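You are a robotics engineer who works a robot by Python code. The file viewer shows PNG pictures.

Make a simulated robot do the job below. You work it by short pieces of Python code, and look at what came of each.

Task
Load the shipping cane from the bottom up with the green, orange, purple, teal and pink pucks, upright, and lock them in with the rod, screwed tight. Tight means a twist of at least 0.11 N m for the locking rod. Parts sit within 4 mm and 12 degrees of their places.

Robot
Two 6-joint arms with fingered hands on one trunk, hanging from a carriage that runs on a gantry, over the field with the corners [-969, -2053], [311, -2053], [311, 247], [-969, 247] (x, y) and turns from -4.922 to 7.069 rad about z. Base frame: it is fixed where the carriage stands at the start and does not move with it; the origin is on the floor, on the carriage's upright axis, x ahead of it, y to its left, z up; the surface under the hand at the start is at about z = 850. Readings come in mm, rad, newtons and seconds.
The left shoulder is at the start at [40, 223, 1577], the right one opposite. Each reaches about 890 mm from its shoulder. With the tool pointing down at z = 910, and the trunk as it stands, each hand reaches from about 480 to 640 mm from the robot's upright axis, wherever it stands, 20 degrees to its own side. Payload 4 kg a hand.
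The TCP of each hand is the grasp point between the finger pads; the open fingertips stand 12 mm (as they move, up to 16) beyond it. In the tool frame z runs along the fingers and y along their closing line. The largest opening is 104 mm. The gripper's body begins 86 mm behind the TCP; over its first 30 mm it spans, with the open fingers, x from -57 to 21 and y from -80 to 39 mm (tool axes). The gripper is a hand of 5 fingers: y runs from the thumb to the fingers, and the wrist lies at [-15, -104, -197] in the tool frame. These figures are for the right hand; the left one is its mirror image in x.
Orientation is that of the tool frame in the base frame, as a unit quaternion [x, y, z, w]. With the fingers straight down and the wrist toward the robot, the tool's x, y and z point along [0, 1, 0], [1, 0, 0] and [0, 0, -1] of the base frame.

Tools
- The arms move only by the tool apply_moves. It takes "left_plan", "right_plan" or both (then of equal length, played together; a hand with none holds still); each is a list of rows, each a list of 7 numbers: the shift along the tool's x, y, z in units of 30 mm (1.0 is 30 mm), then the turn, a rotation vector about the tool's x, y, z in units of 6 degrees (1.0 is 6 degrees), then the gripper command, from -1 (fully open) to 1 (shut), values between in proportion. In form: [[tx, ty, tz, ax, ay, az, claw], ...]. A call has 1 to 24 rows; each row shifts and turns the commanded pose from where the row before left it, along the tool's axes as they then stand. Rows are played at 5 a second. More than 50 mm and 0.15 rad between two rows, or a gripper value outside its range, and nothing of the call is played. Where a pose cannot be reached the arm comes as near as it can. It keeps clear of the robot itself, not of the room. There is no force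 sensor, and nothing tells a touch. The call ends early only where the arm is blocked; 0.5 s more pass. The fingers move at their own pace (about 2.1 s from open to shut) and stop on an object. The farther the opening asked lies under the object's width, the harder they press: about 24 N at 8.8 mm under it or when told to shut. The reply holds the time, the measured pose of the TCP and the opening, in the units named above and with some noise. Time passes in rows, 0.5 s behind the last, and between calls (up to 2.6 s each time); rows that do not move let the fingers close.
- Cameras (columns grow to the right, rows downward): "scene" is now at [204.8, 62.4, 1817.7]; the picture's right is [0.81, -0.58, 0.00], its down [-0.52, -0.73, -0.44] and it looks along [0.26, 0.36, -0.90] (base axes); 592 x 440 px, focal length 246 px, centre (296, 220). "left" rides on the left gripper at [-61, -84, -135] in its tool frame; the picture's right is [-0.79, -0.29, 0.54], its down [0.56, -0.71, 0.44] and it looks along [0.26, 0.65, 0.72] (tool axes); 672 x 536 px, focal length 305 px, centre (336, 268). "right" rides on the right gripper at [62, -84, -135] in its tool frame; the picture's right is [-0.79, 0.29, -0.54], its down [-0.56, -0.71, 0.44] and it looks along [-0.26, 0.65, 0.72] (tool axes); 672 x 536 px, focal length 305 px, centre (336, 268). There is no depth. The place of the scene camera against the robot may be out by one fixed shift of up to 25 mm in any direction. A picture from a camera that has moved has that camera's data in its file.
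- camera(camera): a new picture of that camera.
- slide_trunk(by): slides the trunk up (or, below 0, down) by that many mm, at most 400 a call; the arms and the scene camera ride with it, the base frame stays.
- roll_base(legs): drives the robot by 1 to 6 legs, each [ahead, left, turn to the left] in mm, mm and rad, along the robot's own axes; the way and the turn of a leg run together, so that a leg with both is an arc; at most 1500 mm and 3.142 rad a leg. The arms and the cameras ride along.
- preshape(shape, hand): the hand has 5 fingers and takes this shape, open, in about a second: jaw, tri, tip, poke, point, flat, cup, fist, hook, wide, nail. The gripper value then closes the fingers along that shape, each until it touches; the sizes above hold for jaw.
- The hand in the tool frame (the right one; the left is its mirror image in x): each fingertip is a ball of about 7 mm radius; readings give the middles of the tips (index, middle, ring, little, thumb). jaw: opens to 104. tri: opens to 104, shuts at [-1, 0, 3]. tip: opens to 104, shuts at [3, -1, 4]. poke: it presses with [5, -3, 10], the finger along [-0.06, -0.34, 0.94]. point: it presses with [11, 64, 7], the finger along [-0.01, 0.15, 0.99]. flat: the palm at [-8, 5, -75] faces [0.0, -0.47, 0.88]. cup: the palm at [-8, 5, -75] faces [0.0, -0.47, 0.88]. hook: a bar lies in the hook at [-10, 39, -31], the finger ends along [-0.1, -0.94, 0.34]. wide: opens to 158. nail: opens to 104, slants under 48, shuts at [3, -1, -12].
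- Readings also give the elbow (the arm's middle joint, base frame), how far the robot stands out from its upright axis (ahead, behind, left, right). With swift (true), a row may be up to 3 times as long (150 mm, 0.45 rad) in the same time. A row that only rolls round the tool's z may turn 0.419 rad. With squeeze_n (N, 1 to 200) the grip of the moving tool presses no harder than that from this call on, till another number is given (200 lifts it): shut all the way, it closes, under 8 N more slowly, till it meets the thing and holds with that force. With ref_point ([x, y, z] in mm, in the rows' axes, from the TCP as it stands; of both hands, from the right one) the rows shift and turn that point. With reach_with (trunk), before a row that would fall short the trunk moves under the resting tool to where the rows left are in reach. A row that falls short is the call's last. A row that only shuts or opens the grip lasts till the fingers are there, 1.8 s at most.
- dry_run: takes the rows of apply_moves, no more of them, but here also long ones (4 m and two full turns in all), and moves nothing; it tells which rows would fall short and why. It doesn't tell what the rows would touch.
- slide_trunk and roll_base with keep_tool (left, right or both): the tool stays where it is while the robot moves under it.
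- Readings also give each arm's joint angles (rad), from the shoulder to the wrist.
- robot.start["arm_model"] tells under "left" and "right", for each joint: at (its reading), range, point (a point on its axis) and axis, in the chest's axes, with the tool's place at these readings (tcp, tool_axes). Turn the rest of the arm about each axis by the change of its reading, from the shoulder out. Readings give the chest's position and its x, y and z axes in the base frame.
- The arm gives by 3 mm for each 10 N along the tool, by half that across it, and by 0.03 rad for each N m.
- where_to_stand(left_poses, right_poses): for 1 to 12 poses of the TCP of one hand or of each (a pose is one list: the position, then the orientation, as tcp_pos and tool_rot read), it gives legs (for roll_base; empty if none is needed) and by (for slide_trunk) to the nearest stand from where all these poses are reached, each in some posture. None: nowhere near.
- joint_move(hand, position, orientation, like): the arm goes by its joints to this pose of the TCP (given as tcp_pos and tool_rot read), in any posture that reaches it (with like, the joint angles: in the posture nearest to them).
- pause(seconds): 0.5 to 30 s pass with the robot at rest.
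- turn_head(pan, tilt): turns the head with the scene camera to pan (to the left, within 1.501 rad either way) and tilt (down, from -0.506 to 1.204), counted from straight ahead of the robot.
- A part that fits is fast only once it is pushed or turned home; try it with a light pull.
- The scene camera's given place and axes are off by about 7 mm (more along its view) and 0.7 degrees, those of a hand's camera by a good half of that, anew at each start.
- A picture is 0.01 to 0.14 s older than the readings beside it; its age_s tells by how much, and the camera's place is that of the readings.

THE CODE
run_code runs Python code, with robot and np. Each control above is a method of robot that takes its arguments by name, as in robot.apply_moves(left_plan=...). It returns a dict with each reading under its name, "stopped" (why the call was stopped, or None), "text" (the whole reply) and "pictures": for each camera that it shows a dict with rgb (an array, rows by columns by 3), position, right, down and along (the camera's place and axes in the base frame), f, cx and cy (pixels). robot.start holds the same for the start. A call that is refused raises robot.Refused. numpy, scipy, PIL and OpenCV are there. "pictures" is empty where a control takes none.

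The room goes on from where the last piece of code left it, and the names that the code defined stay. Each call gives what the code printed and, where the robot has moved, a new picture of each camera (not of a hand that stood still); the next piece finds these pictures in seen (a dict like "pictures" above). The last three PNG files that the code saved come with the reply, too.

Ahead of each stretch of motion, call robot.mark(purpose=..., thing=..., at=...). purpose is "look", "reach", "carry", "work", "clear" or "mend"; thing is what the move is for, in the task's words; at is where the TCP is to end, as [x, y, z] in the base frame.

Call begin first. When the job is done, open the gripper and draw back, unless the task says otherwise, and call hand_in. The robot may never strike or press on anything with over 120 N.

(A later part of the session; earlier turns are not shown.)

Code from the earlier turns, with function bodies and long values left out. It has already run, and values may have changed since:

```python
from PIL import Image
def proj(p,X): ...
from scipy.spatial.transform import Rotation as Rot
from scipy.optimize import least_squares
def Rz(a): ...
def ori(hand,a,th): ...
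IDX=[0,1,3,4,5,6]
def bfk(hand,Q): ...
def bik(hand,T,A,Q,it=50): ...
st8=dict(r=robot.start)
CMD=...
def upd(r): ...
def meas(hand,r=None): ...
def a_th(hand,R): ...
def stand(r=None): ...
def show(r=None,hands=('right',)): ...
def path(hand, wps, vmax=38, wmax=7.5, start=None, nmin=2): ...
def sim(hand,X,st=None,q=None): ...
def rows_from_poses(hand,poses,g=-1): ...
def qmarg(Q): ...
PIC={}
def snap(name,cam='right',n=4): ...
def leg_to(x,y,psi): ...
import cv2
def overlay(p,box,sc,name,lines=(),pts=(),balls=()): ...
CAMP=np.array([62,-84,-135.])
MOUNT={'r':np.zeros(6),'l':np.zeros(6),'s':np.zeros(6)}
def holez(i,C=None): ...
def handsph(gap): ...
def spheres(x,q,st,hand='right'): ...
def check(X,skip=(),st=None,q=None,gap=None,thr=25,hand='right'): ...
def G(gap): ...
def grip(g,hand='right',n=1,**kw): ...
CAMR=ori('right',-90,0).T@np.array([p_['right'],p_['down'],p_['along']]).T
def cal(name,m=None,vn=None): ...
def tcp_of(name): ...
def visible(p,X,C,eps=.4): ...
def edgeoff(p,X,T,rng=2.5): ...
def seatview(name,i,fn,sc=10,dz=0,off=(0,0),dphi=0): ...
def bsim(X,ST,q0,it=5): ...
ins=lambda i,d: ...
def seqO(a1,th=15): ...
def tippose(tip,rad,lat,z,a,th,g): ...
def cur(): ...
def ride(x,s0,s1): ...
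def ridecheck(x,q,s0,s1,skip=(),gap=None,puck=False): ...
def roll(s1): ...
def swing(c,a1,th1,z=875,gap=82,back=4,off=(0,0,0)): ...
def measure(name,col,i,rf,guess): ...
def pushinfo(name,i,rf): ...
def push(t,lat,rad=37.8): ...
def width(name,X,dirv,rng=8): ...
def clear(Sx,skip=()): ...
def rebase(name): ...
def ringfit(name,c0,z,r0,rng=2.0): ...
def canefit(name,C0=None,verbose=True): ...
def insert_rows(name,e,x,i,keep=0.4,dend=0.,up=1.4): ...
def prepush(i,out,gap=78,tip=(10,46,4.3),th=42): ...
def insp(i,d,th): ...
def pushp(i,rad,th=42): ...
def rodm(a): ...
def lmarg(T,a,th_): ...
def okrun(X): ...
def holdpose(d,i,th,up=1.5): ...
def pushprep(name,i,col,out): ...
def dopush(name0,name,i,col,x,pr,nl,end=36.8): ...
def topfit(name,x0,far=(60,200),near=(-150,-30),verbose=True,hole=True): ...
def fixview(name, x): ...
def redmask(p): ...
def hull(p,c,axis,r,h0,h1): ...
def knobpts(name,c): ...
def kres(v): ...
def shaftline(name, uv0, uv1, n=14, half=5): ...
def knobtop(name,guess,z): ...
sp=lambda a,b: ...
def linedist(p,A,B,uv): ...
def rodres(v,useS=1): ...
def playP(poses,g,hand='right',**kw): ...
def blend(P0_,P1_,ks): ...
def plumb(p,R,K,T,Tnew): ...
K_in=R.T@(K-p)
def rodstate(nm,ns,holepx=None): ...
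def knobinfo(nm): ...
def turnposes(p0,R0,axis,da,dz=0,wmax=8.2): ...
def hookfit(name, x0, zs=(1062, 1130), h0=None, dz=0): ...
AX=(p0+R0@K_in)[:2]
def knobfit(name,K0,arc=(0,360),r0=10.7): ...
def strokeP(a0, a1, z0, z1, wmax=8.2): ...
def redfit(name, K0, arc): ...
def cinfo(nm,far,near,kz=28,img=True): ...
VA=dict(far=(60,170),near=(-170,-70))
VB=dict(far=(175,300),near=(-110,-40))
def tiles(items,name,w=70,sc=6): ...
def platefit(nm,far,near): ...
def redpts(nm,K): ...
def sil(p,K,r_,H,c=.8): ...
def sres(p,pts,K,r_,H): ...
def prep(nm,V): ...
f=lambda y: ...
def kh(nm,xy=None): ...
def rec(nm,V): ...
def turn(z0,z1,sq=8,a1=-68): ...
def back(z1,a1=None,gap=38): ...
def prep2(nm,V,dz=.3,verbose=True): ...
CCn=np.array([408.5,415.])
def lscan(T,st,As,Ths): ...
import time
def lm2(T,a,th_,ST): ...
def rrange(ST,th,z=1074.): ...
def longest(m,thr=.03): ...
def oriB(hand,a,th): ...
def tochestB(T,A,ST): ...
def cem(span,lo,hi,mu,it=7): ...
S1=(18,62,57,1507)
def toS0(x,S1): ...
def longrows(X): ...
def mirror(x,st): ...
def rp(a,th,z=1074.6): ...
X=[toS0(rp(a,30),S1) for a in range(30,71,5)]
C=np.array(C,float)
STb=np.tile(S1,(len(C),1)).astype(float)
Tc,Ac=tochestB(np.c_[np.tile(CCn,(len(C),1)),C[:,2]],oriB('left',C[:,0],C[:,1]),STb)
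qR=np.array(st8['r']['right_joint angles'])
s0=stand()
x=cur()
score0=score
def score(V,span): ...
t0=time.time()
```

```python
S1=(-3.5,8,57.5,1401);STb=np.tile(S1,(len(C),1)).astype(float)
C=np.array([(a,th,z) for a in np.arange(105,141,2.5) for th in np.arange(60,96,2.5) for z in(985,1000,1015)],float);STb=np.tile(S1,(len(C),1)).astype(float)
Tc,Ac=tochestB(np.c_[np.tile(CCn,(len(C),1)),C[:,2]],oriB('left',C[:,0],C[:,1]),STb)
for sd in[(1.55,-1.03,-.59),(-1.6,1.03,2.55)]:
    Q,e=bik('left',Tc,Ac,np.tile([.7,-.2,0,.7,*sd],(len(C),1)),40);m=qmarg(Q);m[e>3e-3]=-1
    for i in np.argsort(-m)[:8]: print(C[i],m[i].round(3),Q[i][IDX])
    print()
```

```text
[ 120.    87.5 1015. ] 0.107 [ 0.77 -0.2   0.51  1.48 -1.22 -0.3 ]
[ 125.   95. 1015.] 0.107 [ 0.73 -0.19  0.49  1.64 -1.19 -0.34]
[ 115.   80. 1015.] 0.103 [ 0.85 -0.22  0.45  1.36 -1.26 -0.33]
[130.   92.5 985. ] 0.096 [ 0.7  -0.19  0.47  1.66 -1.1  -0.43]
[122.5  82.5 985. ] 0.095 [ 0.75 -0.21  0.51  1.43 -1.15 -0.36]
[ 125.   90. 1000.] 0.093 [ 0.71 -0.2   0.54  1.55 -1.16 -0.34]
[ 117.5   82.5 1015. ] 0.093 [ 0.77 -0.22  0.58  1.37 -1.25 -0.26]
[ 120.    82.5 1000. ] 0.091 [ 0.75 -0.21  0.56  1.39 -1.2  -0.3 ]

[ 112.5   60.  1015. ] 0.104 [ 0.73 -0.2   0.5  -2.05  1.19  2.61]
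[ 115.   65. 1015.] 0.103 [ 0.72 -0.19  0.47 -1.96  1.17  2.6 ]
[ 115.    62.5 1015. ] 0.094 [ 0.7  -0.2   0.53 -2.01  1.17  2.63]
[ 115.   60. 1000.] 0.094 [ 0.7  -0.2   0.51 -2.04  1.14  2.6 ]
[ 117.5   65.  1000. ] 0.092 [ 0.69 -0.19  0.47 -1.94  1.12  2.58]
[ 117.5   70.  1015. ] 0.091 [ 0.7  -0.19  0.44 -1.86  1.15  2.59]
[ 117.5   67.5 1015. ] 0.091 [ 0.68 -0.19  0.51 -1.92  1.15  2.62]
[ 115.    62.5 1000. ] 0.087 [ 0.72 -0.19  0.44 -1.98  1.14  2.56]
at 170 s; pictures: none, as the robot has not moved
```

```python
def lp(d,a,th=87,z=1005,g=-1,c=None):
    c=CCn if c is None else c;return np.array([c[0]+d*np.cos(np.radians(a)),c[1]+d*np.sin(np.radians(a)),z,a,th,g])
qG=np.array([.74,-.2,0,.53,1.5,-1.19,-.32])
XL=[lp(d,122+d*.24,z=1005+max(0,d-60)*.25) for d in(-3,10,25,40,60,80,100,130,160,200)];Q,e=sim('left',XL,S1,qG);print(np.c_[np.array(XL)[:,:4],Q[:,IDX],qmarg(Q),e].round(2))
for x,q in zip(XL[:6],Q):
    H,A_=spheres(x,q,S1,'left');print({k:round(v) for k,v in clear(np.r_[H,A_]).items() if v<90})
qL=np.array(st8['r']['left_joint angles'])
def sweep(q0,q1,st):
    B=Rz(st[2]);out=[]
    for k in np.linspace(0,1,21):
        q=q0+(q1-q0)*k;t,A,P,Ax=bfk('left',q[None]);T=B@t[0]+[st[0],st[1],st[3]];R=B@A[0];H=handsph(104);H[:,0]*=-1;H=np.c_[H[:,:3]@R.T+T,H[:,3]];c=clear(H)
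        out.append([k,*T,H[:,2].min(),H[:,1].max(),c['cane'],c['hook'],*(B@P[0,3]+[st[0],st[1],st[3]])])
    return np.array(out)
for i in(7,9): print(sweep(qL,Q[i],S1)[::2].round(1))
x=rp(0,28.2,1096);s0=stand();mid=(*S1[:3],s0[3]);q=np.array([.1,.1,0,1.6,.7,-1.4,-.2]);ms=[]
for sa,sb in((s0,mid),(mid,S1)):
    for k in np.linspace(0,1,6): Qq,e=sim('right',[x],tuple(np.array(sa)+(np.array(sb)-np.array(sa))*k),q);q=Qq[0];ms.append((qmarg(Qq)[0].round(2),e[0].round(3)))
print(np.array(ms).T)
```

```text
[[ 410.06  412.44 1005.    121.28    0.77   -0.21    0.49    1.49   -1.2
    -0.34    0.1     0.  ]
 [ 402.85  423.25 1005.    124.4     0.66   -0.2     0.7     1.45   -1.17
    -0.23    0.08    0.  ]
 [ 393.11  434.7  1005.    128.      0.58   -0.19    0.84    1.43   -1.14
    -0.17    0.07    0.  ]
 [ 381.94  444.91 1005.    131.6     0.51   -0.18    0.96    1.42   -1.1
    -0.11    0.06    0.  ]
 [ 365.05  456.38 1005.    136.4     0.42   -0.16    1.11    1.4    -1.05
    -0.05    0.05    0.  ]
 [ 346.15  465.13 1010.    141.2     0.33   -0.15    1.26    1.36   -0.99
     0.03    0.03    0.  ]
 [ 325.6   470.92 1015.    146.      0.25   -0.14    1.4     1.33   -0.93
     0.1     0.01    0.  ]
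 [ 292.46  473.61 1022.5   153.2     0.12   -0.13    1.6     1.26   -0.85
     0.19    0.      0.  ]
 [ 257.77  468.67 1030.    160.4    -0.02   -0.14    1.77    1.18   -0.76
     0.28   -0.01    0.  ]
 [ 211.54  449.73 1040.    170.     -0.21   -0.18    1.98    1.05   -0.65
     0.35   -0.05    0.  ]]
{'cane': -18, 'hook': 48}
{'cane': -6, 'hook': 48}
{'cane': 9, 'hook': 49}
{'cane': 23, 'hook': 53}
{'cane': 37, 'hook': 62}
{'cane': 52, 'hook': 71}
[[   0.  -175.1  632.9 1041.3 1037.3  698.9  542.4  505.2 -445.   370.4
  1390.1]
 [   0.1 -101.3  633.9 1079.1 1068.1  709.7  494.9  485.7 -453.5  348.7
  1338.1]
 [   0.2  -71.   665.8 1137.1 1097.7  735.3  472.7  450.3 -450.   327.4
  1285.1]
 [   0.3  -90.4  711.9 1176.1 1108.4  760.2  529.2  490.5 -434.6  307.2
  1233.3]
 [   0.4 -136.6  751.2 1166.  1084.3  780.8  551.9  541.7 -407.9  288.3
  1185. ]
 [   0.5 -169.8  766.1 1101.8 1035.2  780.9  546.3  548.4 -371.   270.9
  1142.2]
 [   0.6 -154.3  748.1 1007.4  984.   765.2  527.5  542.4 -325.3  254.9
  1106.9]
 [   0.7  -77.1  698.8  923.9  907.9  729.8  449.9  470.9 -272.7  239.9
  1080.6]
 [   0.8   46.5  627.8  890.1  863.1  677.8  354.   379.8 -215.2  225.6
  1064.6]
 [   0.9  182.1  548.4  925.1  907.   621.1  217.2  255.5 -155.3  211.2
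  1059.5]
 [   1.   292.5  473.6 1022.5  977.1  554.7   94.6  106.1  -95.2  196.2
  1065.6]]
[[   0.  -175.1  632.9 1041.3 1037.3  698.9  542.4  505.2 -445.   370.4
  1390.1]
 [   0.1  -95.4  608.  1064.7 1050.9  685.3  483.7  476.5 -454.8  346.1
  1336.3]
 [   0.2  -51.8  616.1 1112.8 1074.4  687.9  438.3  423.1 -453.8  319.1
  1282.8]
 [   0.3  -52.4  645.1 1150.6 1080.7  692.6  468.7  433.6 -442.1  290.2
  1231.4]
 [   0.4  -81.7  675.  1150.6 1068.6  699.8  472.3  464.5 -420.2  260.1
  1184.1]
 [   0.5 -109.1  686.9 1106.7 1042.7  694.8  471.4  471.2 -388.8  229.7
  1142.5]
 [   0.6 -105.4  670.2 1036.  1012.2  678.3  444.7  456.  -349.1  199.4
  1108. ]
 [   0.7  -56.9  626.1  970.7  946.7  651.3  395.6  407.7 -302.5  170.1
  1082.1]
 [   0.8   28.6  565.3  941.7  906.3  610.5  338.4  352.5 -250.8  142.1
  1065.7]
 [   0.9  127.4  502.4  965.8  941.8  570.5  247.1  264.3 -195.8  115.9
  1059.6]
 [   1.   211.5  449.7 1040.   994.6  527.1  159.9  168.1 -139.5   91.9
  1064.1]]
[[0.56 0.47 0.4  0.36 0.32 0.29 0.29 0.29 0.3  0.31 0.32 0.26]
 [0.   0.   0.   0.   0.   0.   0.   0.   0.   0.   0.   0.  ]]
at 170 s; pictures: none, as the robot has not moved
```

```python
zc=CMD['right'][0][2]
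turn(zc-0.5,zc-1.5);snap('r70',n=6);x=platefit('r70',**VA);print(x,hookfit('r70',x,dz=x[3]),tcp_of('r70')[0])
p,R,_=CMD['right'];P=strokeP(-68,0,p[2],p[2]);n=len(P)
P=[(p,R)]+[(pp+[0,0,26*(3*k**2-2*k**3)],RR) for (pp,RR),k in zip(P,np.arange(1,n+1)/n)]
robot.mark(purpose='clear',thing='locking rod',at=[float(v) for v in P[-1][0]])
r=playP(P,G(42));show(r);snap('r71',n=6)
```

```text
right [ 440.3  415.6 1073.1] a,th,roll [-68.03  28.25   1.93] gap 12.9 err [1.59 0.48 0.03] q [-0.24 -0.03  1.86 -0.21 -0.82  0.95]
stopped None t 175.0 stand [  -1.4   129.6    64.01 1581.5 ]
[407.5  415.08   3.75   1.21] (array([381.57, 413.64,   2.85]), np.float64(3.169878479293261), np.float64(25.96445929043563)) [ 439.75  416.5  1075.48]
right [ 438.7  421.6 1098.2] a,th,roll [ 0.06 28.03  1.67] gap 42.9 err [ 2.04  4.04 -0.87] q [ 0.04  0.44  1.73  1.1  -1.26 -0.27]
stopped None t 178.6 stand [  -1.5   129.8    64.02 1581.5 ]
at 179 s; pictures: scene, right
```

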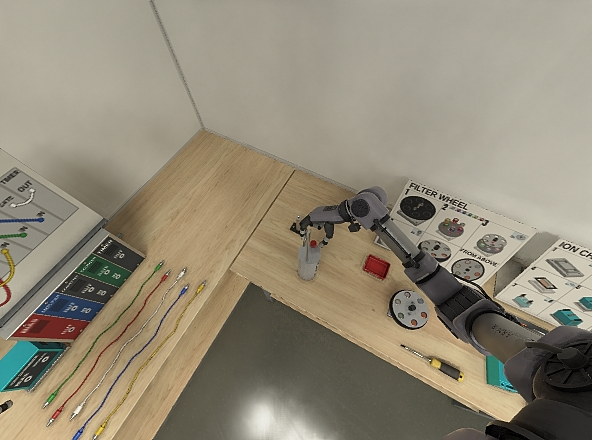

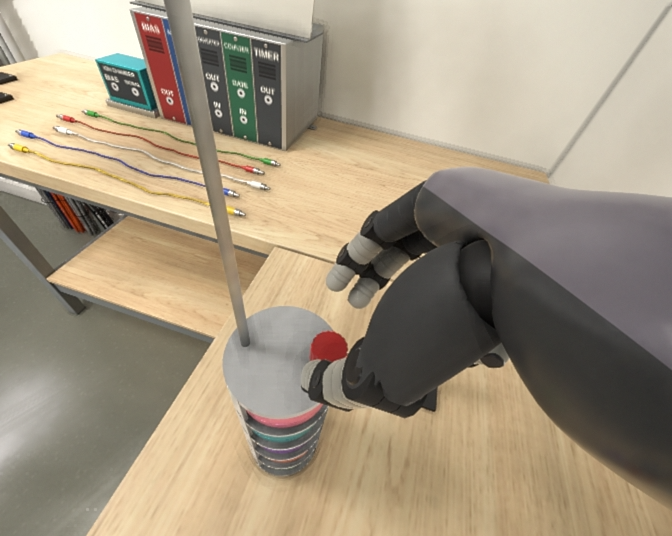

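```python
pR0=meas('right')[0].copy()
robot.mark(purpose='reach',thing='shipping cane',at=[float(v) for v in lp(0,122)[:3]])
r=upd(robot.roll_base(legs=[leg_to(*S1[:3])],keep_tool='right'));show(r,('right','left'));print(r['text'][:200]);print(meas('right')[0]-pR0)
XL=[lp(d,122+d*.17,z=1005+max(0,d-60)*.2) for d in(-3,10,25,40,60,80,100,130)];st=(*stand()[:3],1401);Q,e=sim('left',XL,st,qG);print(np.c_[np.array(XL)[:,:4],Q[:,IDX],qmarg(Q),e].round(2))
qPre=Q[-1];print(sweep(np.array(r['left_joint angles']),qPre,stand())[::2].round(0))
```

```text
right [ 437.8  418.9 1098.9] a,th,roll [-0.38 27.78  1.56] gap 42.9 err [ 1.14  1.34 -0.17] q [ 0.51  0.06  1.19  0.79 -1.35 -0.46]
left [-175.6  633.7 1220.8] a,th,roll [147.12   0.11  -0.03] gap 103.6 err [ 69.1 -97.5   0.6] q [-0.47  1.58  1.7  -1.82  0.47 -2.85]
stopped None t 181.7 stand [  -6.4     8.6    57.35 1580.  ]
time: 181.7
left_tcp_pos: [-175.6, 633.7, 1220.8]
left_tool_rot: [0.283, 0.959, 0.0, 0.001]
left_finger_gap: 103.6
left_shape: jaw
left_fingertips: [[-11.1, 57.8, 3.2], [10.0, 58.9, 4.0], [30.7, 59.5,
[-0.9 -2.7  0.7]
[[ 410.07  412.44 1005.    121.49    0.78   -0.21    0.47    1.5    -1.19
    -0.35    0.1     0.  ]
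 [ 402.95  423.32 1005.    123.7     0.69   -0.2     0.63    1.47   -1.17
    -0.26    0.09    0.  ]
 [ 393.72  435.16 1005.    126.25    0.63   -0.18    0.75    1.45   -1.16
    -0.21    0.09    0.  ]
 [ 383.44  446.17 1005.    128.8     0.58   -0.17    0.85    1.45   -1.14
    -0.16    0.09    0.  ]
 [ 368.2   459.45 1005.    132.2     0.52   -0.14    0.96    1.44   -1.11
    -0.11    0.09    0.  ]
 [ 351.34  470.97 1009.    135.6     0.45   -0.12    1.09    1.43   -1.07
    -0.04    0.09    0.  ]
 [ 333.03  480.61 1013.    139.      0.38   -0.1     1.21    1.42   -1.04
     0.02    0.09    0.  ]
 [ 303.19  491.23 1019.    144.1     0.28   -0.06    1.38    1.4    -0.98
     0.1     0.1     0.  ]]
[[   0. -177.  634. 1220. 1216.  700.  582.  508. -447.  372. 1569.]
 [   0. -107.  650. 1267. 1258.  725.  545.  479. -455.  352. 1519.]
 [   0.  -86.  695. 1332. 1292.  763.  567.  469. -451.  334. 1468.]
 [   0. -119.  749. 1373. 1304.  797.  627.  545. -434.  319. 1418.]
 [   0. -178.  792. 1357. 1275.  823.  646.  579. -406.  306. 1370.]
 [   0. -217.  807. 1281. 1213.  824.  638.  581. -368.  296. 1329.]
 [   1. -197.  786. 1174. 1147.  808.  594.  557. -322.  287. 1294.]
 [   1. -105.  734. 1082. 1072.  768.  498.  493. -268.  280. 1270.]
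 [   1.   36.  658. 1048. 1027.  711.  380.  375. -209.  273. 1255.]
 [   1.  186.  573. 1090. 1076.  648.  230.  239. -148.  265. 1251.]
 [   1.  303.  491. 1198. 1153.  571.  150.   90.  -88.  256. 1258.]]
at 182 s; pictures: scene, left
```

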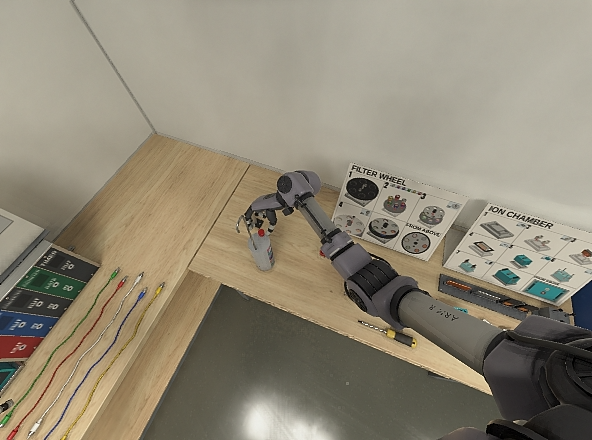

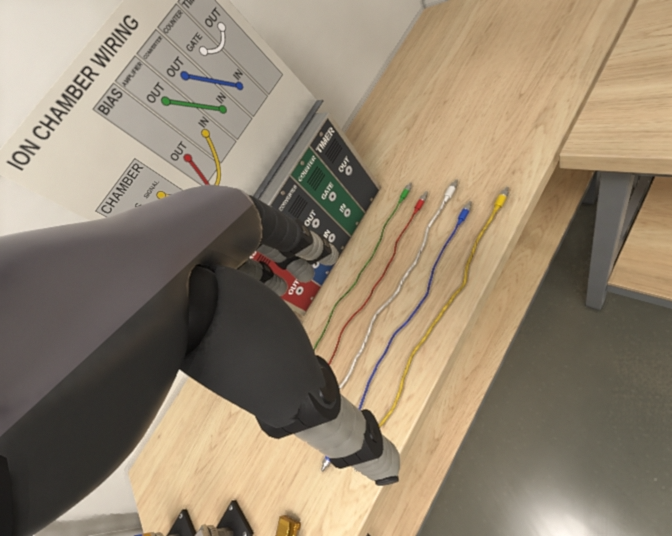

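```python
x=lp(160,148,z=1022);st=(*stand()[:3],1401);Q,e=sim('left',[x],st,qPre);print(Q[:,IDX],qmarg(Q),e);dz=stand()[3]-1401
pos=x[:3]+[0,0,dz];quat=Rot.from_matrix(ori('left',x[3],x[4])).as_quat()
robot.mark(purpose='reach',thing='shipping cane',at=[float(v) for v in lp(0,122)[:3]])
r=upd(robot.joint_move(hand='left',position=[float(v) for v in pos],orientation=[float(v) for v in quat],like=[float(v) for v in Q[0]]));CMD['left']=[pos,ori('left',x[3],x[4]),-1];show(r,('right','left'))
```

```text
[[ 0.2  -0.01  1.49  1.41 -0.92  0.16]] [0.12] [0.]
right [ 437.7  418.5 1098.8] a,th,roll [-0.38 27.78  1.56] gap 42.9 err [ 1.04  0.94 -0.27] q [ 0.51  0.06  1.19  0.79 -1.35 -0.46]
left [ 272.9  498.6 1200.8] a,th,roll [147.9   87.03  -0.07] gap 103.6 err [ 0.09 -1.19 -0.2 ] q [ 0.2  -0.01  1.49  1.41 -0.93  0.15]
stopped None t 186.6 stand [  -6.5     8.3    57.35 1580.  ]
at 187 s; pictures: scene, left
```

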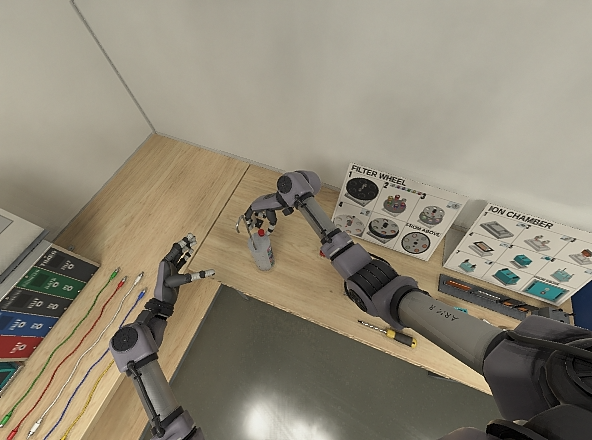

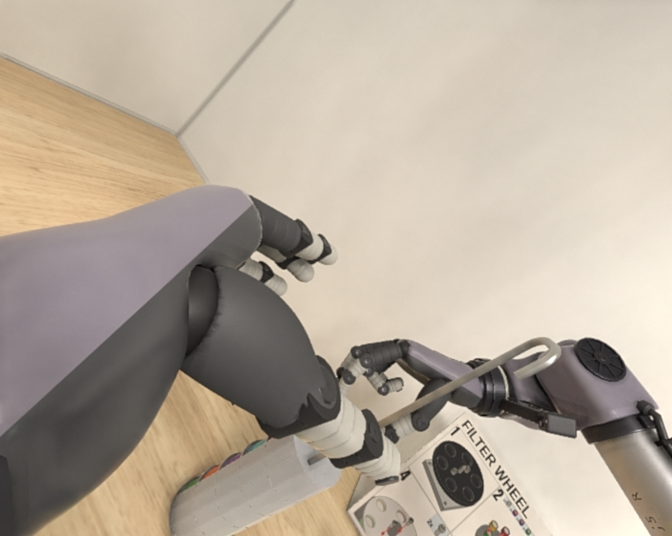

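```python
st=(*stand()[:3],1401)
q=check([rp(0,28,1098)],st=st,thr=150);check([rp(a,28.5) for a in range(0,55,6)],st=st,q=q,gap=38,thr=100);check([rp(a,28.5) for a in range(0,-41,-5)],st=st,q=q,gap=38,thr=100)
r=upd(robot.slide_trunk(by=float(1401-stand()[3]),keep_tool='right'));CMD['left'][0]=CMD['left'][0]-[0,0,dz];show(r,('right','left'))
snap('r72',n=6);snap('l1','left',n=6)
```

```text
1 rows ikerr 0.0 margin 0.26 at 0 dq 0 {'h:cane': (30, 0), 'h:hook': (48, 0), 'a:hook': (89, 0)} qend [ 0.61  0.08  1.59  0.78 -1.75 -0.1 ]
10 rows ikerr 0.0 margin -0.03 at 9 dq 0.37 {'h:cane': (4, 9), 'h:hook': (19, 9), 'a:hook': (64, 9)} qend [ 1.24 -0.01  0.32  0.72 -1.91 -1.21]
9 rows ikerr 0.0 margin 0.07 at 8 dq 0.09 {'h:cane': (7, 0), 'h:hook': (31, 8), 'a:hook': (68, 8)} qend [ 0.37 -0.12  1.85  0.19 -1.49  0.36]
right [ 437.3  419.5 1101. ] a,th,roll [-0.41 27.78  1.67] gap 42.9 err [0.64 1.94 1.93] q [ 0.6   0.08  1.61  0.79 -1.72 -0.11]
left [ 273.2  499.1 1023.6] a,th,roll [147.87  86.95  -0.05] gap 103.6 err [ 0.39 -0.69  1.6 ] q [ 0.2  -0.01  1.49  1.41 -0.93  0.15]
stopped None t 189.9 stand [  -5.1     7.1    57.35 1401.7 ]
at 190 s; pictures: scene, left
```

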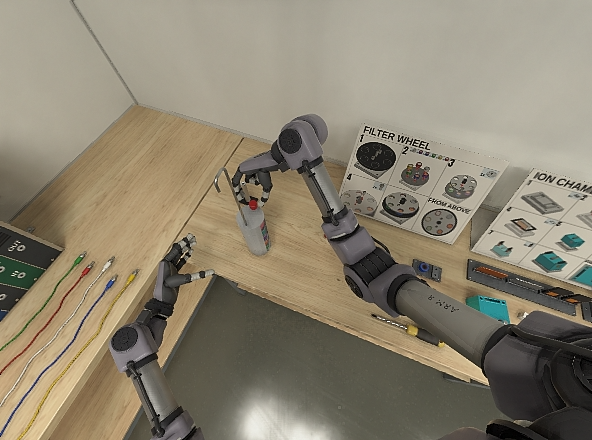

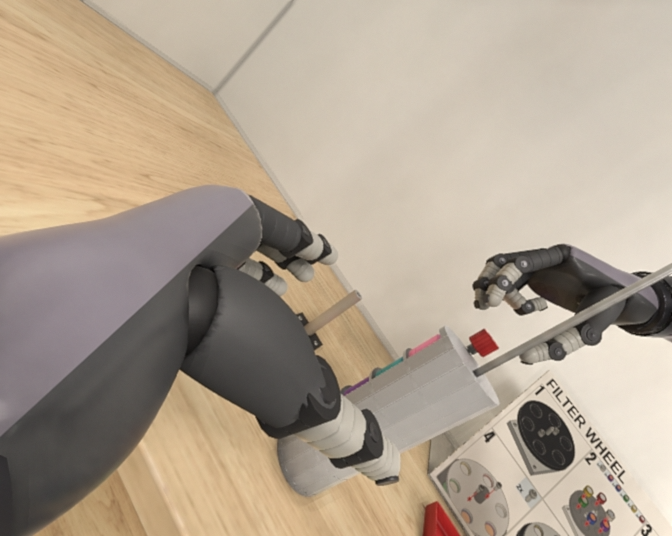

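```python
print(MOUNT.keys(),MOUNT.get('l'))
MOUNT.setdefault('l',np.zeros(6))
VC=dict(far=(95,250),near=(-150,-100));x=platefit('r72',**VC);print('right cam',x,hookfit('r72',x,dz=x[3]),tcp_of('r72')[0])
def side(nm,K,name=None,w=45,zr=(12,-45),sc=10):
    p=cal(nm);o=np.array(p['position']);d=K-o;n=np.array([d[1],-d[0],0]);n/=np.linalg.norm(n)
    S,Z=np.meshgrid(np.arange(-w,w,1/sc),np.arange(zr[0],zr[1],-1/sc));uv=proj(p,(K+S[...,None]*n+Z[...,None]*[0,0,1]).reshape(-1,3)).reshape(*S.shape,2)
    im=cv2.remap(p['rgb'],(uv[...,0]-.5).astype(np.float32),(uv[...,1]-.5).astype(np.float32),cv2.INTER_CUBIC).copy()
    if name: Image.fromarray(im).save(name)
    return im
side('l1',np.array([436,416.5,1080.]),'a.png',w=70,zr=(40,-60),sc=8);print(cal('l1')['position'])
C_=lambda c,r_,z:np.array([[c[0]+r_*np.cos(t),c[1]+r_*np.sin(t),z] for t in np.linspace(0,6.29,80)])
overlay(cal('l1'),(260,280,560,520),4,'b.png',lines=[C_(x,37.4,1054.9),C_(x,37.4,850.5),C_([436,416.5],10.7,1080.5),C_([436,416.5],10.7,1062.5)])
```

```text
dict_keys(['r', 'l', 's']) [-0.21 -3.14  0.96  0.14 -0.09 -0.07]
right cam [408.05 415.47   3.75   0.04] (array([382.01, 414.17,   2.91]), np.float64(2.8493447457511776), np.float64(26.075918771874182)) [ 436.18  420.24 1099.3 ]
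[ 116.83  501.73 1091.79]
at 190 s; pictures: a.png, b.png
```

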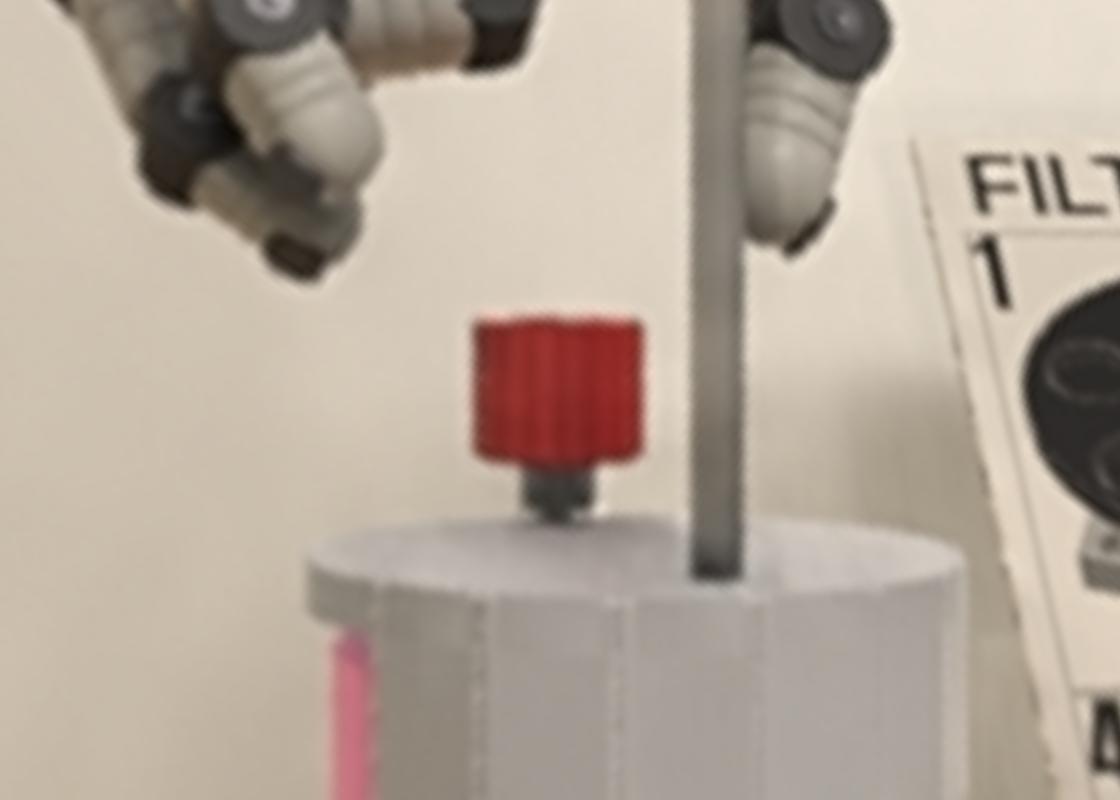

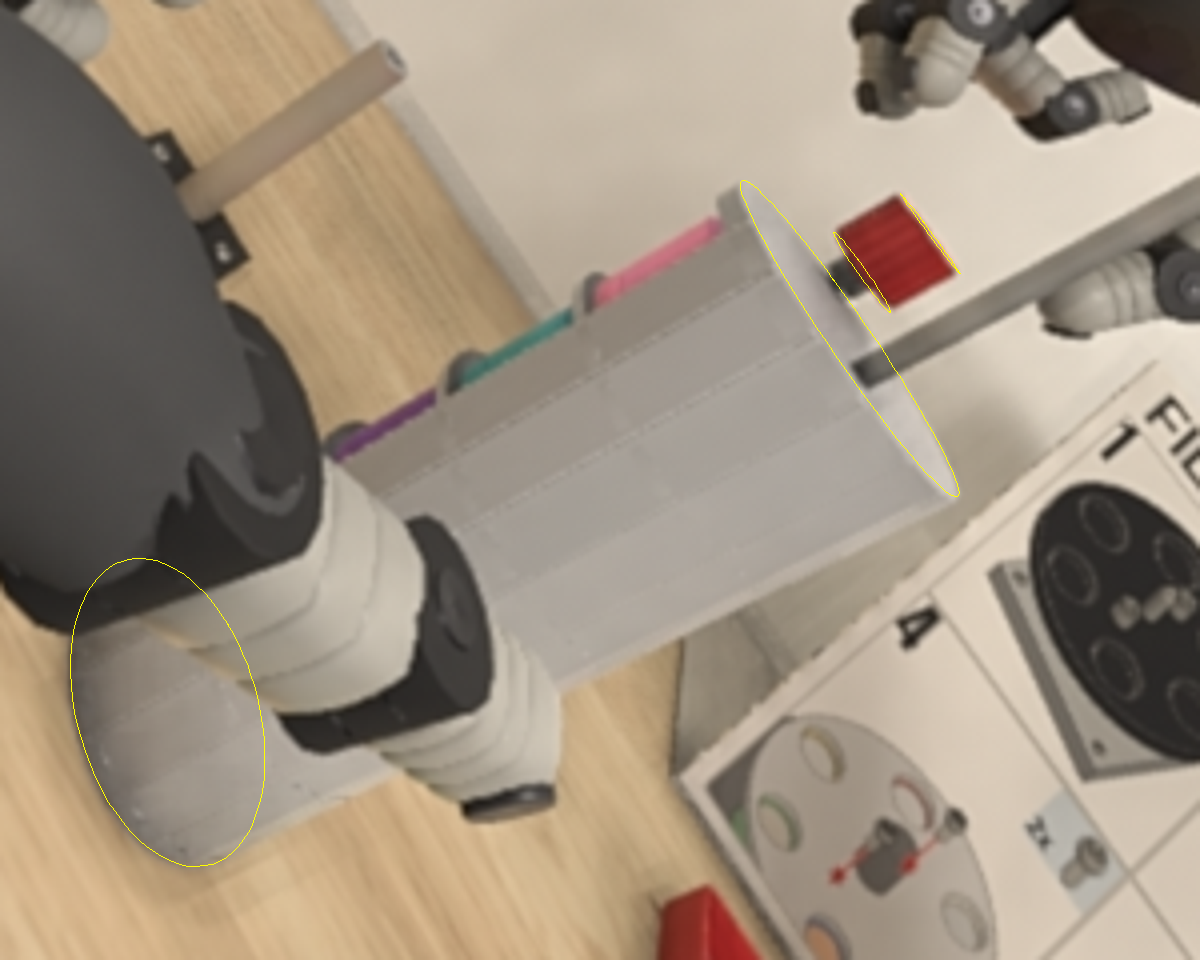

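```python
CCn=np.array([408.2,415.3])
def playB(PR,gR,PL,gL,**kw):
    n=max(len(PR),len(PL));PR=list(PR)+[PR[-1]]*(n-len(PR));PL=list(PL)+[PL[-1]]*(n-len(PL));ex=lambda g:[g]*n if np.isscalar(g) else list(g)+[g[-1]]*(n-len(g));gR,gL=ex(gR),ex(gL);pl={}
    for h,P,g in(('right',PR,gR),('left',PL,gL)): pl[h+'_plan']=[r_[:6]+[float(g_)] for r_,g_ in zip(rows_from_poses(h,P),g)]
    t=robot.dry_run(**pl)['text']
    if not t.startswith('every'): print(t);raise RuntimeError('not in reach')
    r=upd(robot.apply_moves(**pl,**kw));CMD['right']=[np.array(PR[-1][0]),PR[-1][1],gR[-1]];CMD['left']=[np.array(PL[-1][0]),PL[-1][1],gL[-1]]
    if r['stopped']: print('STOPPED',r['text'])
    return r
rebase('r72');CMD['right'][0]=CMD['right'][0]-[0.3,1.5,0.5]
XL=path('left',[lp(100,139,z=1011),lp(50,130.5,z=1005),lp(-1,122)],vmax=28);PL=[(x[:3],ori('left',x[3],x[4])) for x in XL];n=len(PL)
check(XL,hand='left',skip=['rod'],thr=60)
p,R,_=CMD['right'];PE=strokeP(0,48,1075.,1075.)[-1];ks=np.cumsum(np.minimum(1,np.minimum((np.arange(n)+.8)/2.,(n-np.arange(n)-.3)/2.3)));ks/=ks[-1]
PR=blend((p,R),PE,ks);XR=np.array([[*pp,*a_th('right',RR)[:2],G(40)] for pp,RR in PR]);check(XR,thr=40);print(XL[:,:5].round(0))
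robot.mark(purpose='reach',thing='shipping cane',at=[float(v) for v in PL[-1][0]])
r=playB(PR,G(40),PL,-1);show(r,('right','left'));snap('l2','left',n=6);rec('r73',VB)
```

```text
8 rows ikerr 0.0 margin 0.09 at 5 dq 0.16 {'h:cane': (-16, 7), 'h:hook': (48, 6)} qend [ 0.76 -0.2   0.51  1.49 -1.19 -0.33]
8 rows ikerr 0.0 margin 0.01 at 6 dq 0.16 {'h:cane': (4, 7), 'h:hook': (20, 7)} qend [ 1.04  0.    0.72  0.8  -1.99 -0.99]
[[ 283.  498. 1020.  147.   87.]
 [ 305.  492. 1016.  143.   87.]
 [ 330.  482. 1011.  140.   87.]
 [ 353.  470. 1008.  135.   87.]
 [ 374.  455. 1005.  131.   87.]
 [ 392.  437. 1005.  126.   87.]
 [ 404.  421. 1005.  123.   87.]
 [ 409.  414. 1005.  122.   87.]]
right [ 434.7  415.6 1074.5] a,th,roll [47.91 28.5   1.8 ] gap 40.6 err [ 0.21 -1.05 -0.5 ] q [ 1.04  0.02  0.73  0.84 -1.99 -0.99]
left [ 411.3  414.5 1004.2] a,th,roll [122.05  87.14   0.01] gap 103.6 err [ 2.57  0.05 -0.8 ] q [ 0.76 -0.21  0.51  1.49 -1.18 -0.33]
stopped None t 192.1 stand [  -4.      9.3    57.35 1400.9 ]
r73 plate [408.4  414.75   0.98] yaw 3.22 d 26.08 n 61
r73 side, h [ 0.11 25.25] in tool [ 1.25 -1.67 -6.26] med 0.13
at 192 s; pictures: scene, right, left
```

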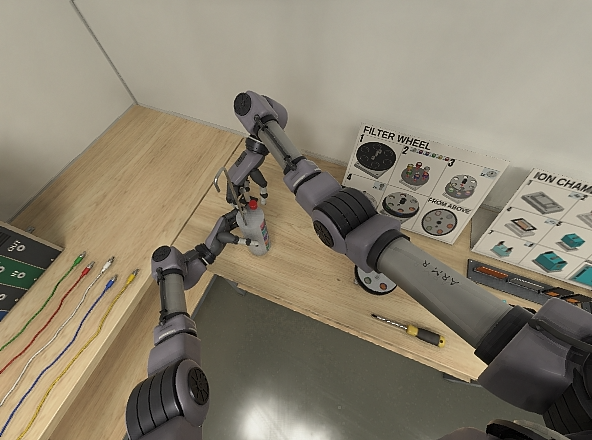

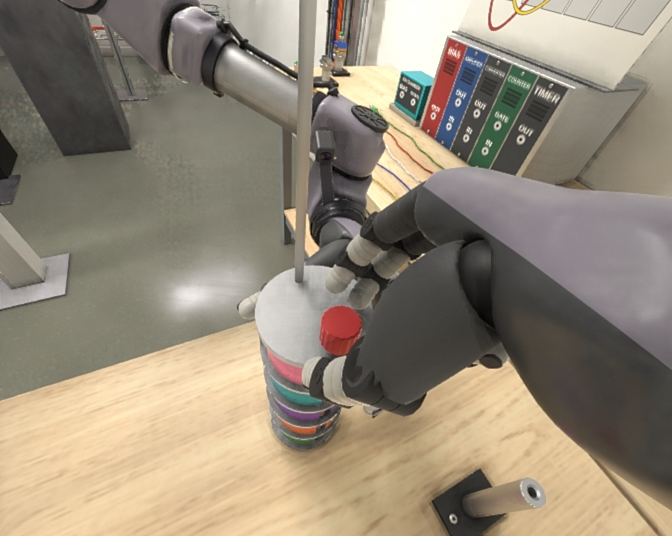

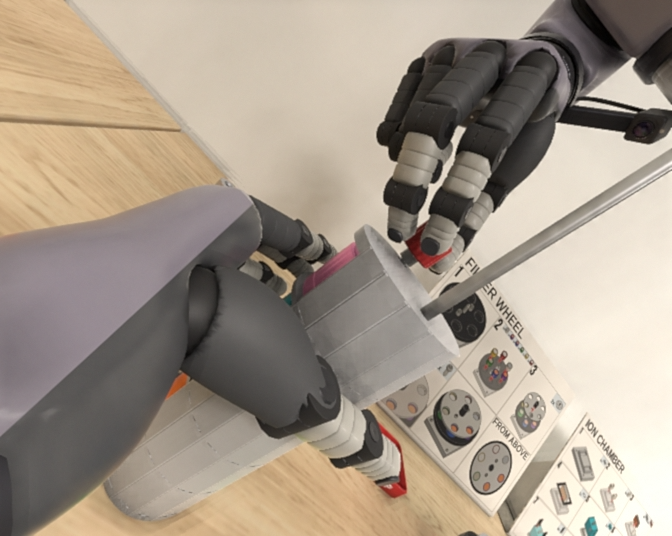

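```python
def tcp_ofL(name):
    p=PIC[name];Rc=np.array([p['right'],p['down'],p['along']],float).T;CL=np.array([[-0.79,-0.29,0.54],[0.56,-0.71,0.44],[0.26,0.65,0.72]]).T
    M=np.diag([-1,1,1.]);CL=M@CAMR@np.diag([-1,1,1.]);U,_,V=np.linalg.svd(Rc@CL.T);R=U@V;return np.array(p['position'])-R@(M@CAMP),R
tl,Rl=tcp_ofL('l2');print(tl,a_th('left',Rl),CAMP)
def bodyfit(nm,c0,zs=(1025,1052)):
    # near rim of the top plate and both silhouettes of the cane, seen from the left camera
    p=cal(nm);o=np.array(p['position']);y=np.array([*c0,0.])
    def W(y):
        v=o[:2]-y[:2];D=np.linalg.norm(v);b=np.arctan2(v[1],v[0]);al=np.arccos(37.4/D);P=[];T=[]
        for s_,z in((1,np.arange(1030,1054,1.)),(-1,np.arange(1050,1054.1,.5))):
            P.append(np.c_[np.tile(y[:2]+37.4*np.array([np.cos(b+s_*al),np.sin(b+s_*al)]),(len(z),1)),z+y[2]]);T.append(np.tile([0,0,1.],(len(z),1)))
        t=b+np.radians(np.arange(95,265,4));P.append(np.c_[y[0]+37.4*np.cos(t),y[1]+37.4*np.sin(t),0*t+holez(5)+y[2]]);T.append(np.c_[-np.sin(t),np.cos(t),0*t])
        return np.concatenate(P),np.concatenate(T)
    for it in range(4):
        X,T=W(y);q,n,sg=edgeoff(p,X,T,(5,3,1.5,1.2)[it]);w=np.clip(sg/6,0,1)*(sg>1.5)
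        y=least_squares(lambda yy:((proj(p,W(yy)[0])-q)*n).sum(1)*w/.3,y,loss='cauchy').x
    return y
y=bodyfit('l2',CCn);print(y,Rl.T@(np.array([*y[:2],tl[2]])-tl))
overlay(cal('l2'),(280,200,500,420),5,'b.png',lines=[C_(y,37.4,1054.9+y[2])])
side('l2',np.array([436,416.5,1080.]),'a.png',w=45,zr=(20,-45),sc=12);
```

```text
[ 408.8   416.42 1004.46] (np.float64(122.27880057637594), np.float64(87.26830887446503), np.float64(0.05446366372880389)) [  62.  -84. -135.]
[405.6  418.33  -0.67] [ 0.16 -1.68 -3.33]
at 192 s; pictures: b.png, a.png
```

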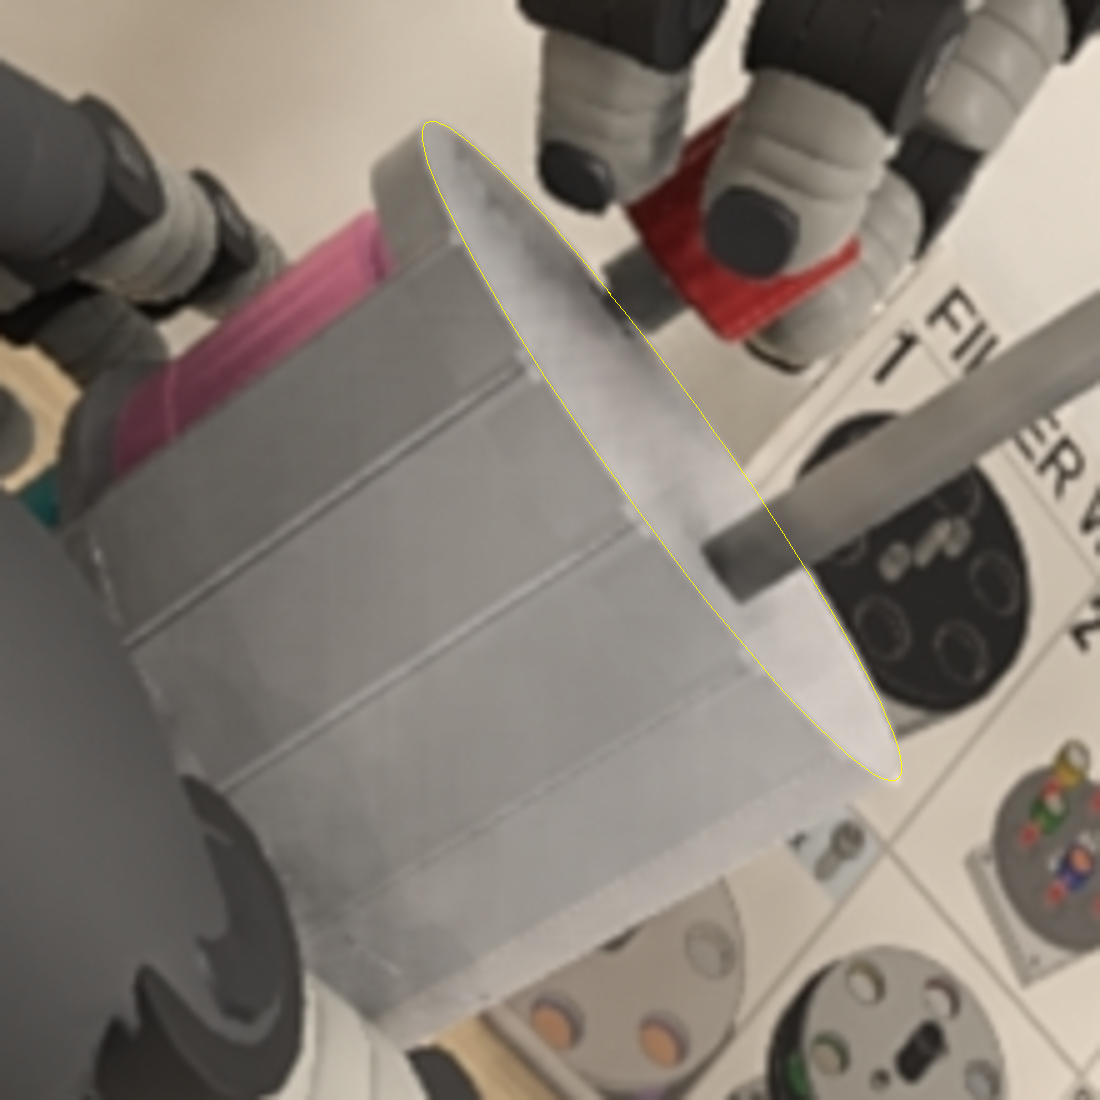

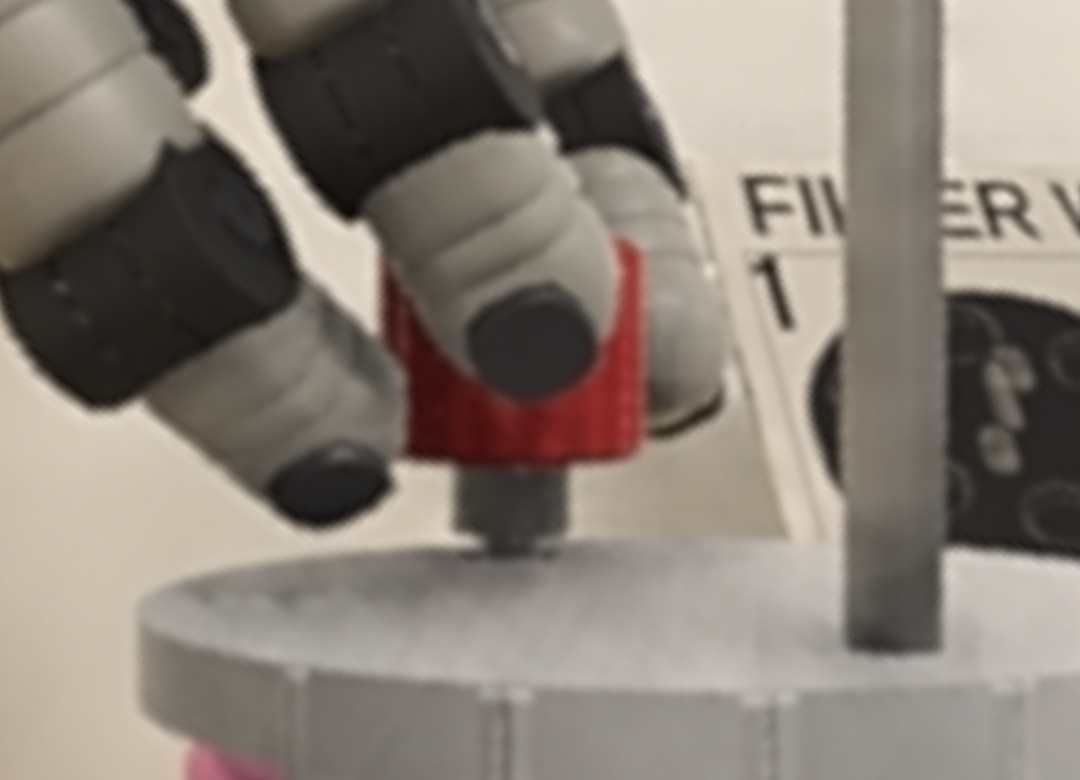

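```python
p,R,_=CMD['left'];p2=p+R@[0,-2,0]
robot.mark(purpose='work',thing='shipping cane',at=[float(v) for v in p2])
r=playP([(p2,R),(p2,R),(p2,R)],[G(88),1.,1.],hand='left',squeeze_n=10);show(r,('right','left'));print(r['left_fingertips'])
snap('l3','left',n=6);y=bodyfit('l3',y[:2]);tl,Rl=tcp_ofL('l3');print(y,Rl.T@(np.array([*y[:2],tl[2]])-tl));K=rec('r74',VB)
print(np.abs(PIC['r74']['position']-PIC['r73']['position']))
```

```text
right [ 435.5  416.2 1075.4] a,th,roll [47.81 28.51  1.77] gap 40.6 err [ 1.01 -0.45  0.4 ] q [ 1.04  0.02  0.72  0.83 -1.99 -0.99]
left [ 407.5  413.4 1004.7] a,th,roll [121.93  87.31  -0.17] gap 65.7 err [ 0.47  0.01 -0.3 ] q [ 0.74 -0.21  0.55  1.48 -1.19 -0.31]
stopped None t 194.5 stand [  -3.8     9.2    57.34 1400.9 ]
[[-8.9, 42.6, 3.9], [9.7, 39.2, 4.3], [29.3, 44.2, -0.7], [50.6, 37.0, -11.8], [0.9, -39.7, 3.3]]
[406.42 417.95   0.18] [ 0.16  0.2  -3.42]
r74 plate [409.18 415.94   0.66] yaw 3.31 d 26.08 n 70
r74 side, h [ 0.27 25.12] in tool [ 1.69 -1.25 -6.  ] med 0.17
[1.1 1.  0.4]
at 195 s; pictures: scene, left
```

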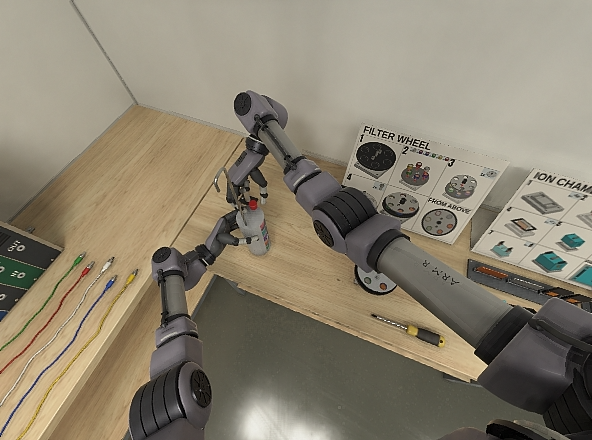

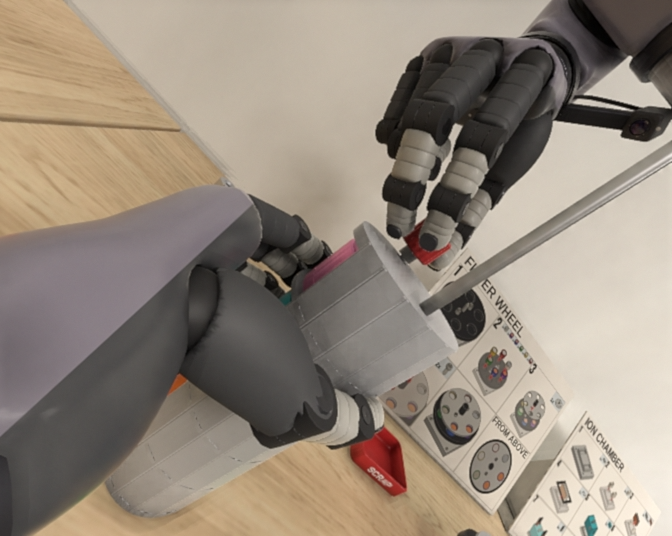

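```python
tp,R=tcp_of('r74');cor=K-(tp+R@K_in);print(cor)
p,Rc,_=CMD['right'];PB=(p+[cor[0],cor[1],0],Rc.copy());AB=a_th('right',Rc)[0];AX=(PB[0]+Rc@K_in)[:2];COR=np.zeros(3);ZT=p[2]+cor[2]*.6;print(PB[0],AX,ZT)
A0,A1=47.,-43.
P0=strokeP(AB+1,A0,ZT,ZT)[-1];P=[P0,P0]+strokeP(A0,A1,ZT,ZT-.4)
print(robot.dry_run(right_plan=[r_[:6]+[1.] for r_ in rows_from_poses('right',P)])['text'][:40])
robot.mark(purpose='work',thing='locking rod',at=[float(v) for v in P[-1][0]])
r=playP(P,[G(30)]+[1.]*(len(P)-1),squeeze_n=10);show(r,('right','left'));snap('l4','left',n=6)
r=grip(G(38));snap('l5','left',n=6);VD=dict(far=(70,200),near=(-160,-80));K=rec('r75',VD);tp,R=tcp_of('r75');print('cor',K-(tp+R@K_in))
KS=np.array([434,419.,1080.]);Image.fromarray(np.hstack([side(k,KS,w=28,zr=(20,-40),sc=10) for k in('l3','l4','l5')])).save('a.png')
```

```text
[0.35 2.71 0.95]
[ 434.84  419.36 1075.  ] [436.45 416.71] 1075.570993327047
every row is in reach
right fingertips a
right [ 440.8  418.4 1075.6] a,th,roll [-42.88  28.11   1.3 ] gap 15.7 err [1.67 0.14 0.43] q [ 0.36 -0.15  1.86  0.12 -1.46  0.37]
left [ 407.5  413.5 1005.2] a,th,roll [121.97  87.3   -0.36] gap 66.3 err [0.47 0.11 0.2 ] q [ 0.74 -0.21  0.54  1.49 -1.19 -0.32]
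stopped None t 198.6 stand [  -3.9     9.2    57.35 1400.9 ]
r75 plate [409.12 414.58   0.84] yaw 3.36 d 25.96 n 63
r75 side, h [ 0.11 24.91] in tool [ 5.11 -3.87 -3.05] med 0.12
cor [-2.29  0.71 -0.09]
at 200 s; pictures: scene, right, a.png
```

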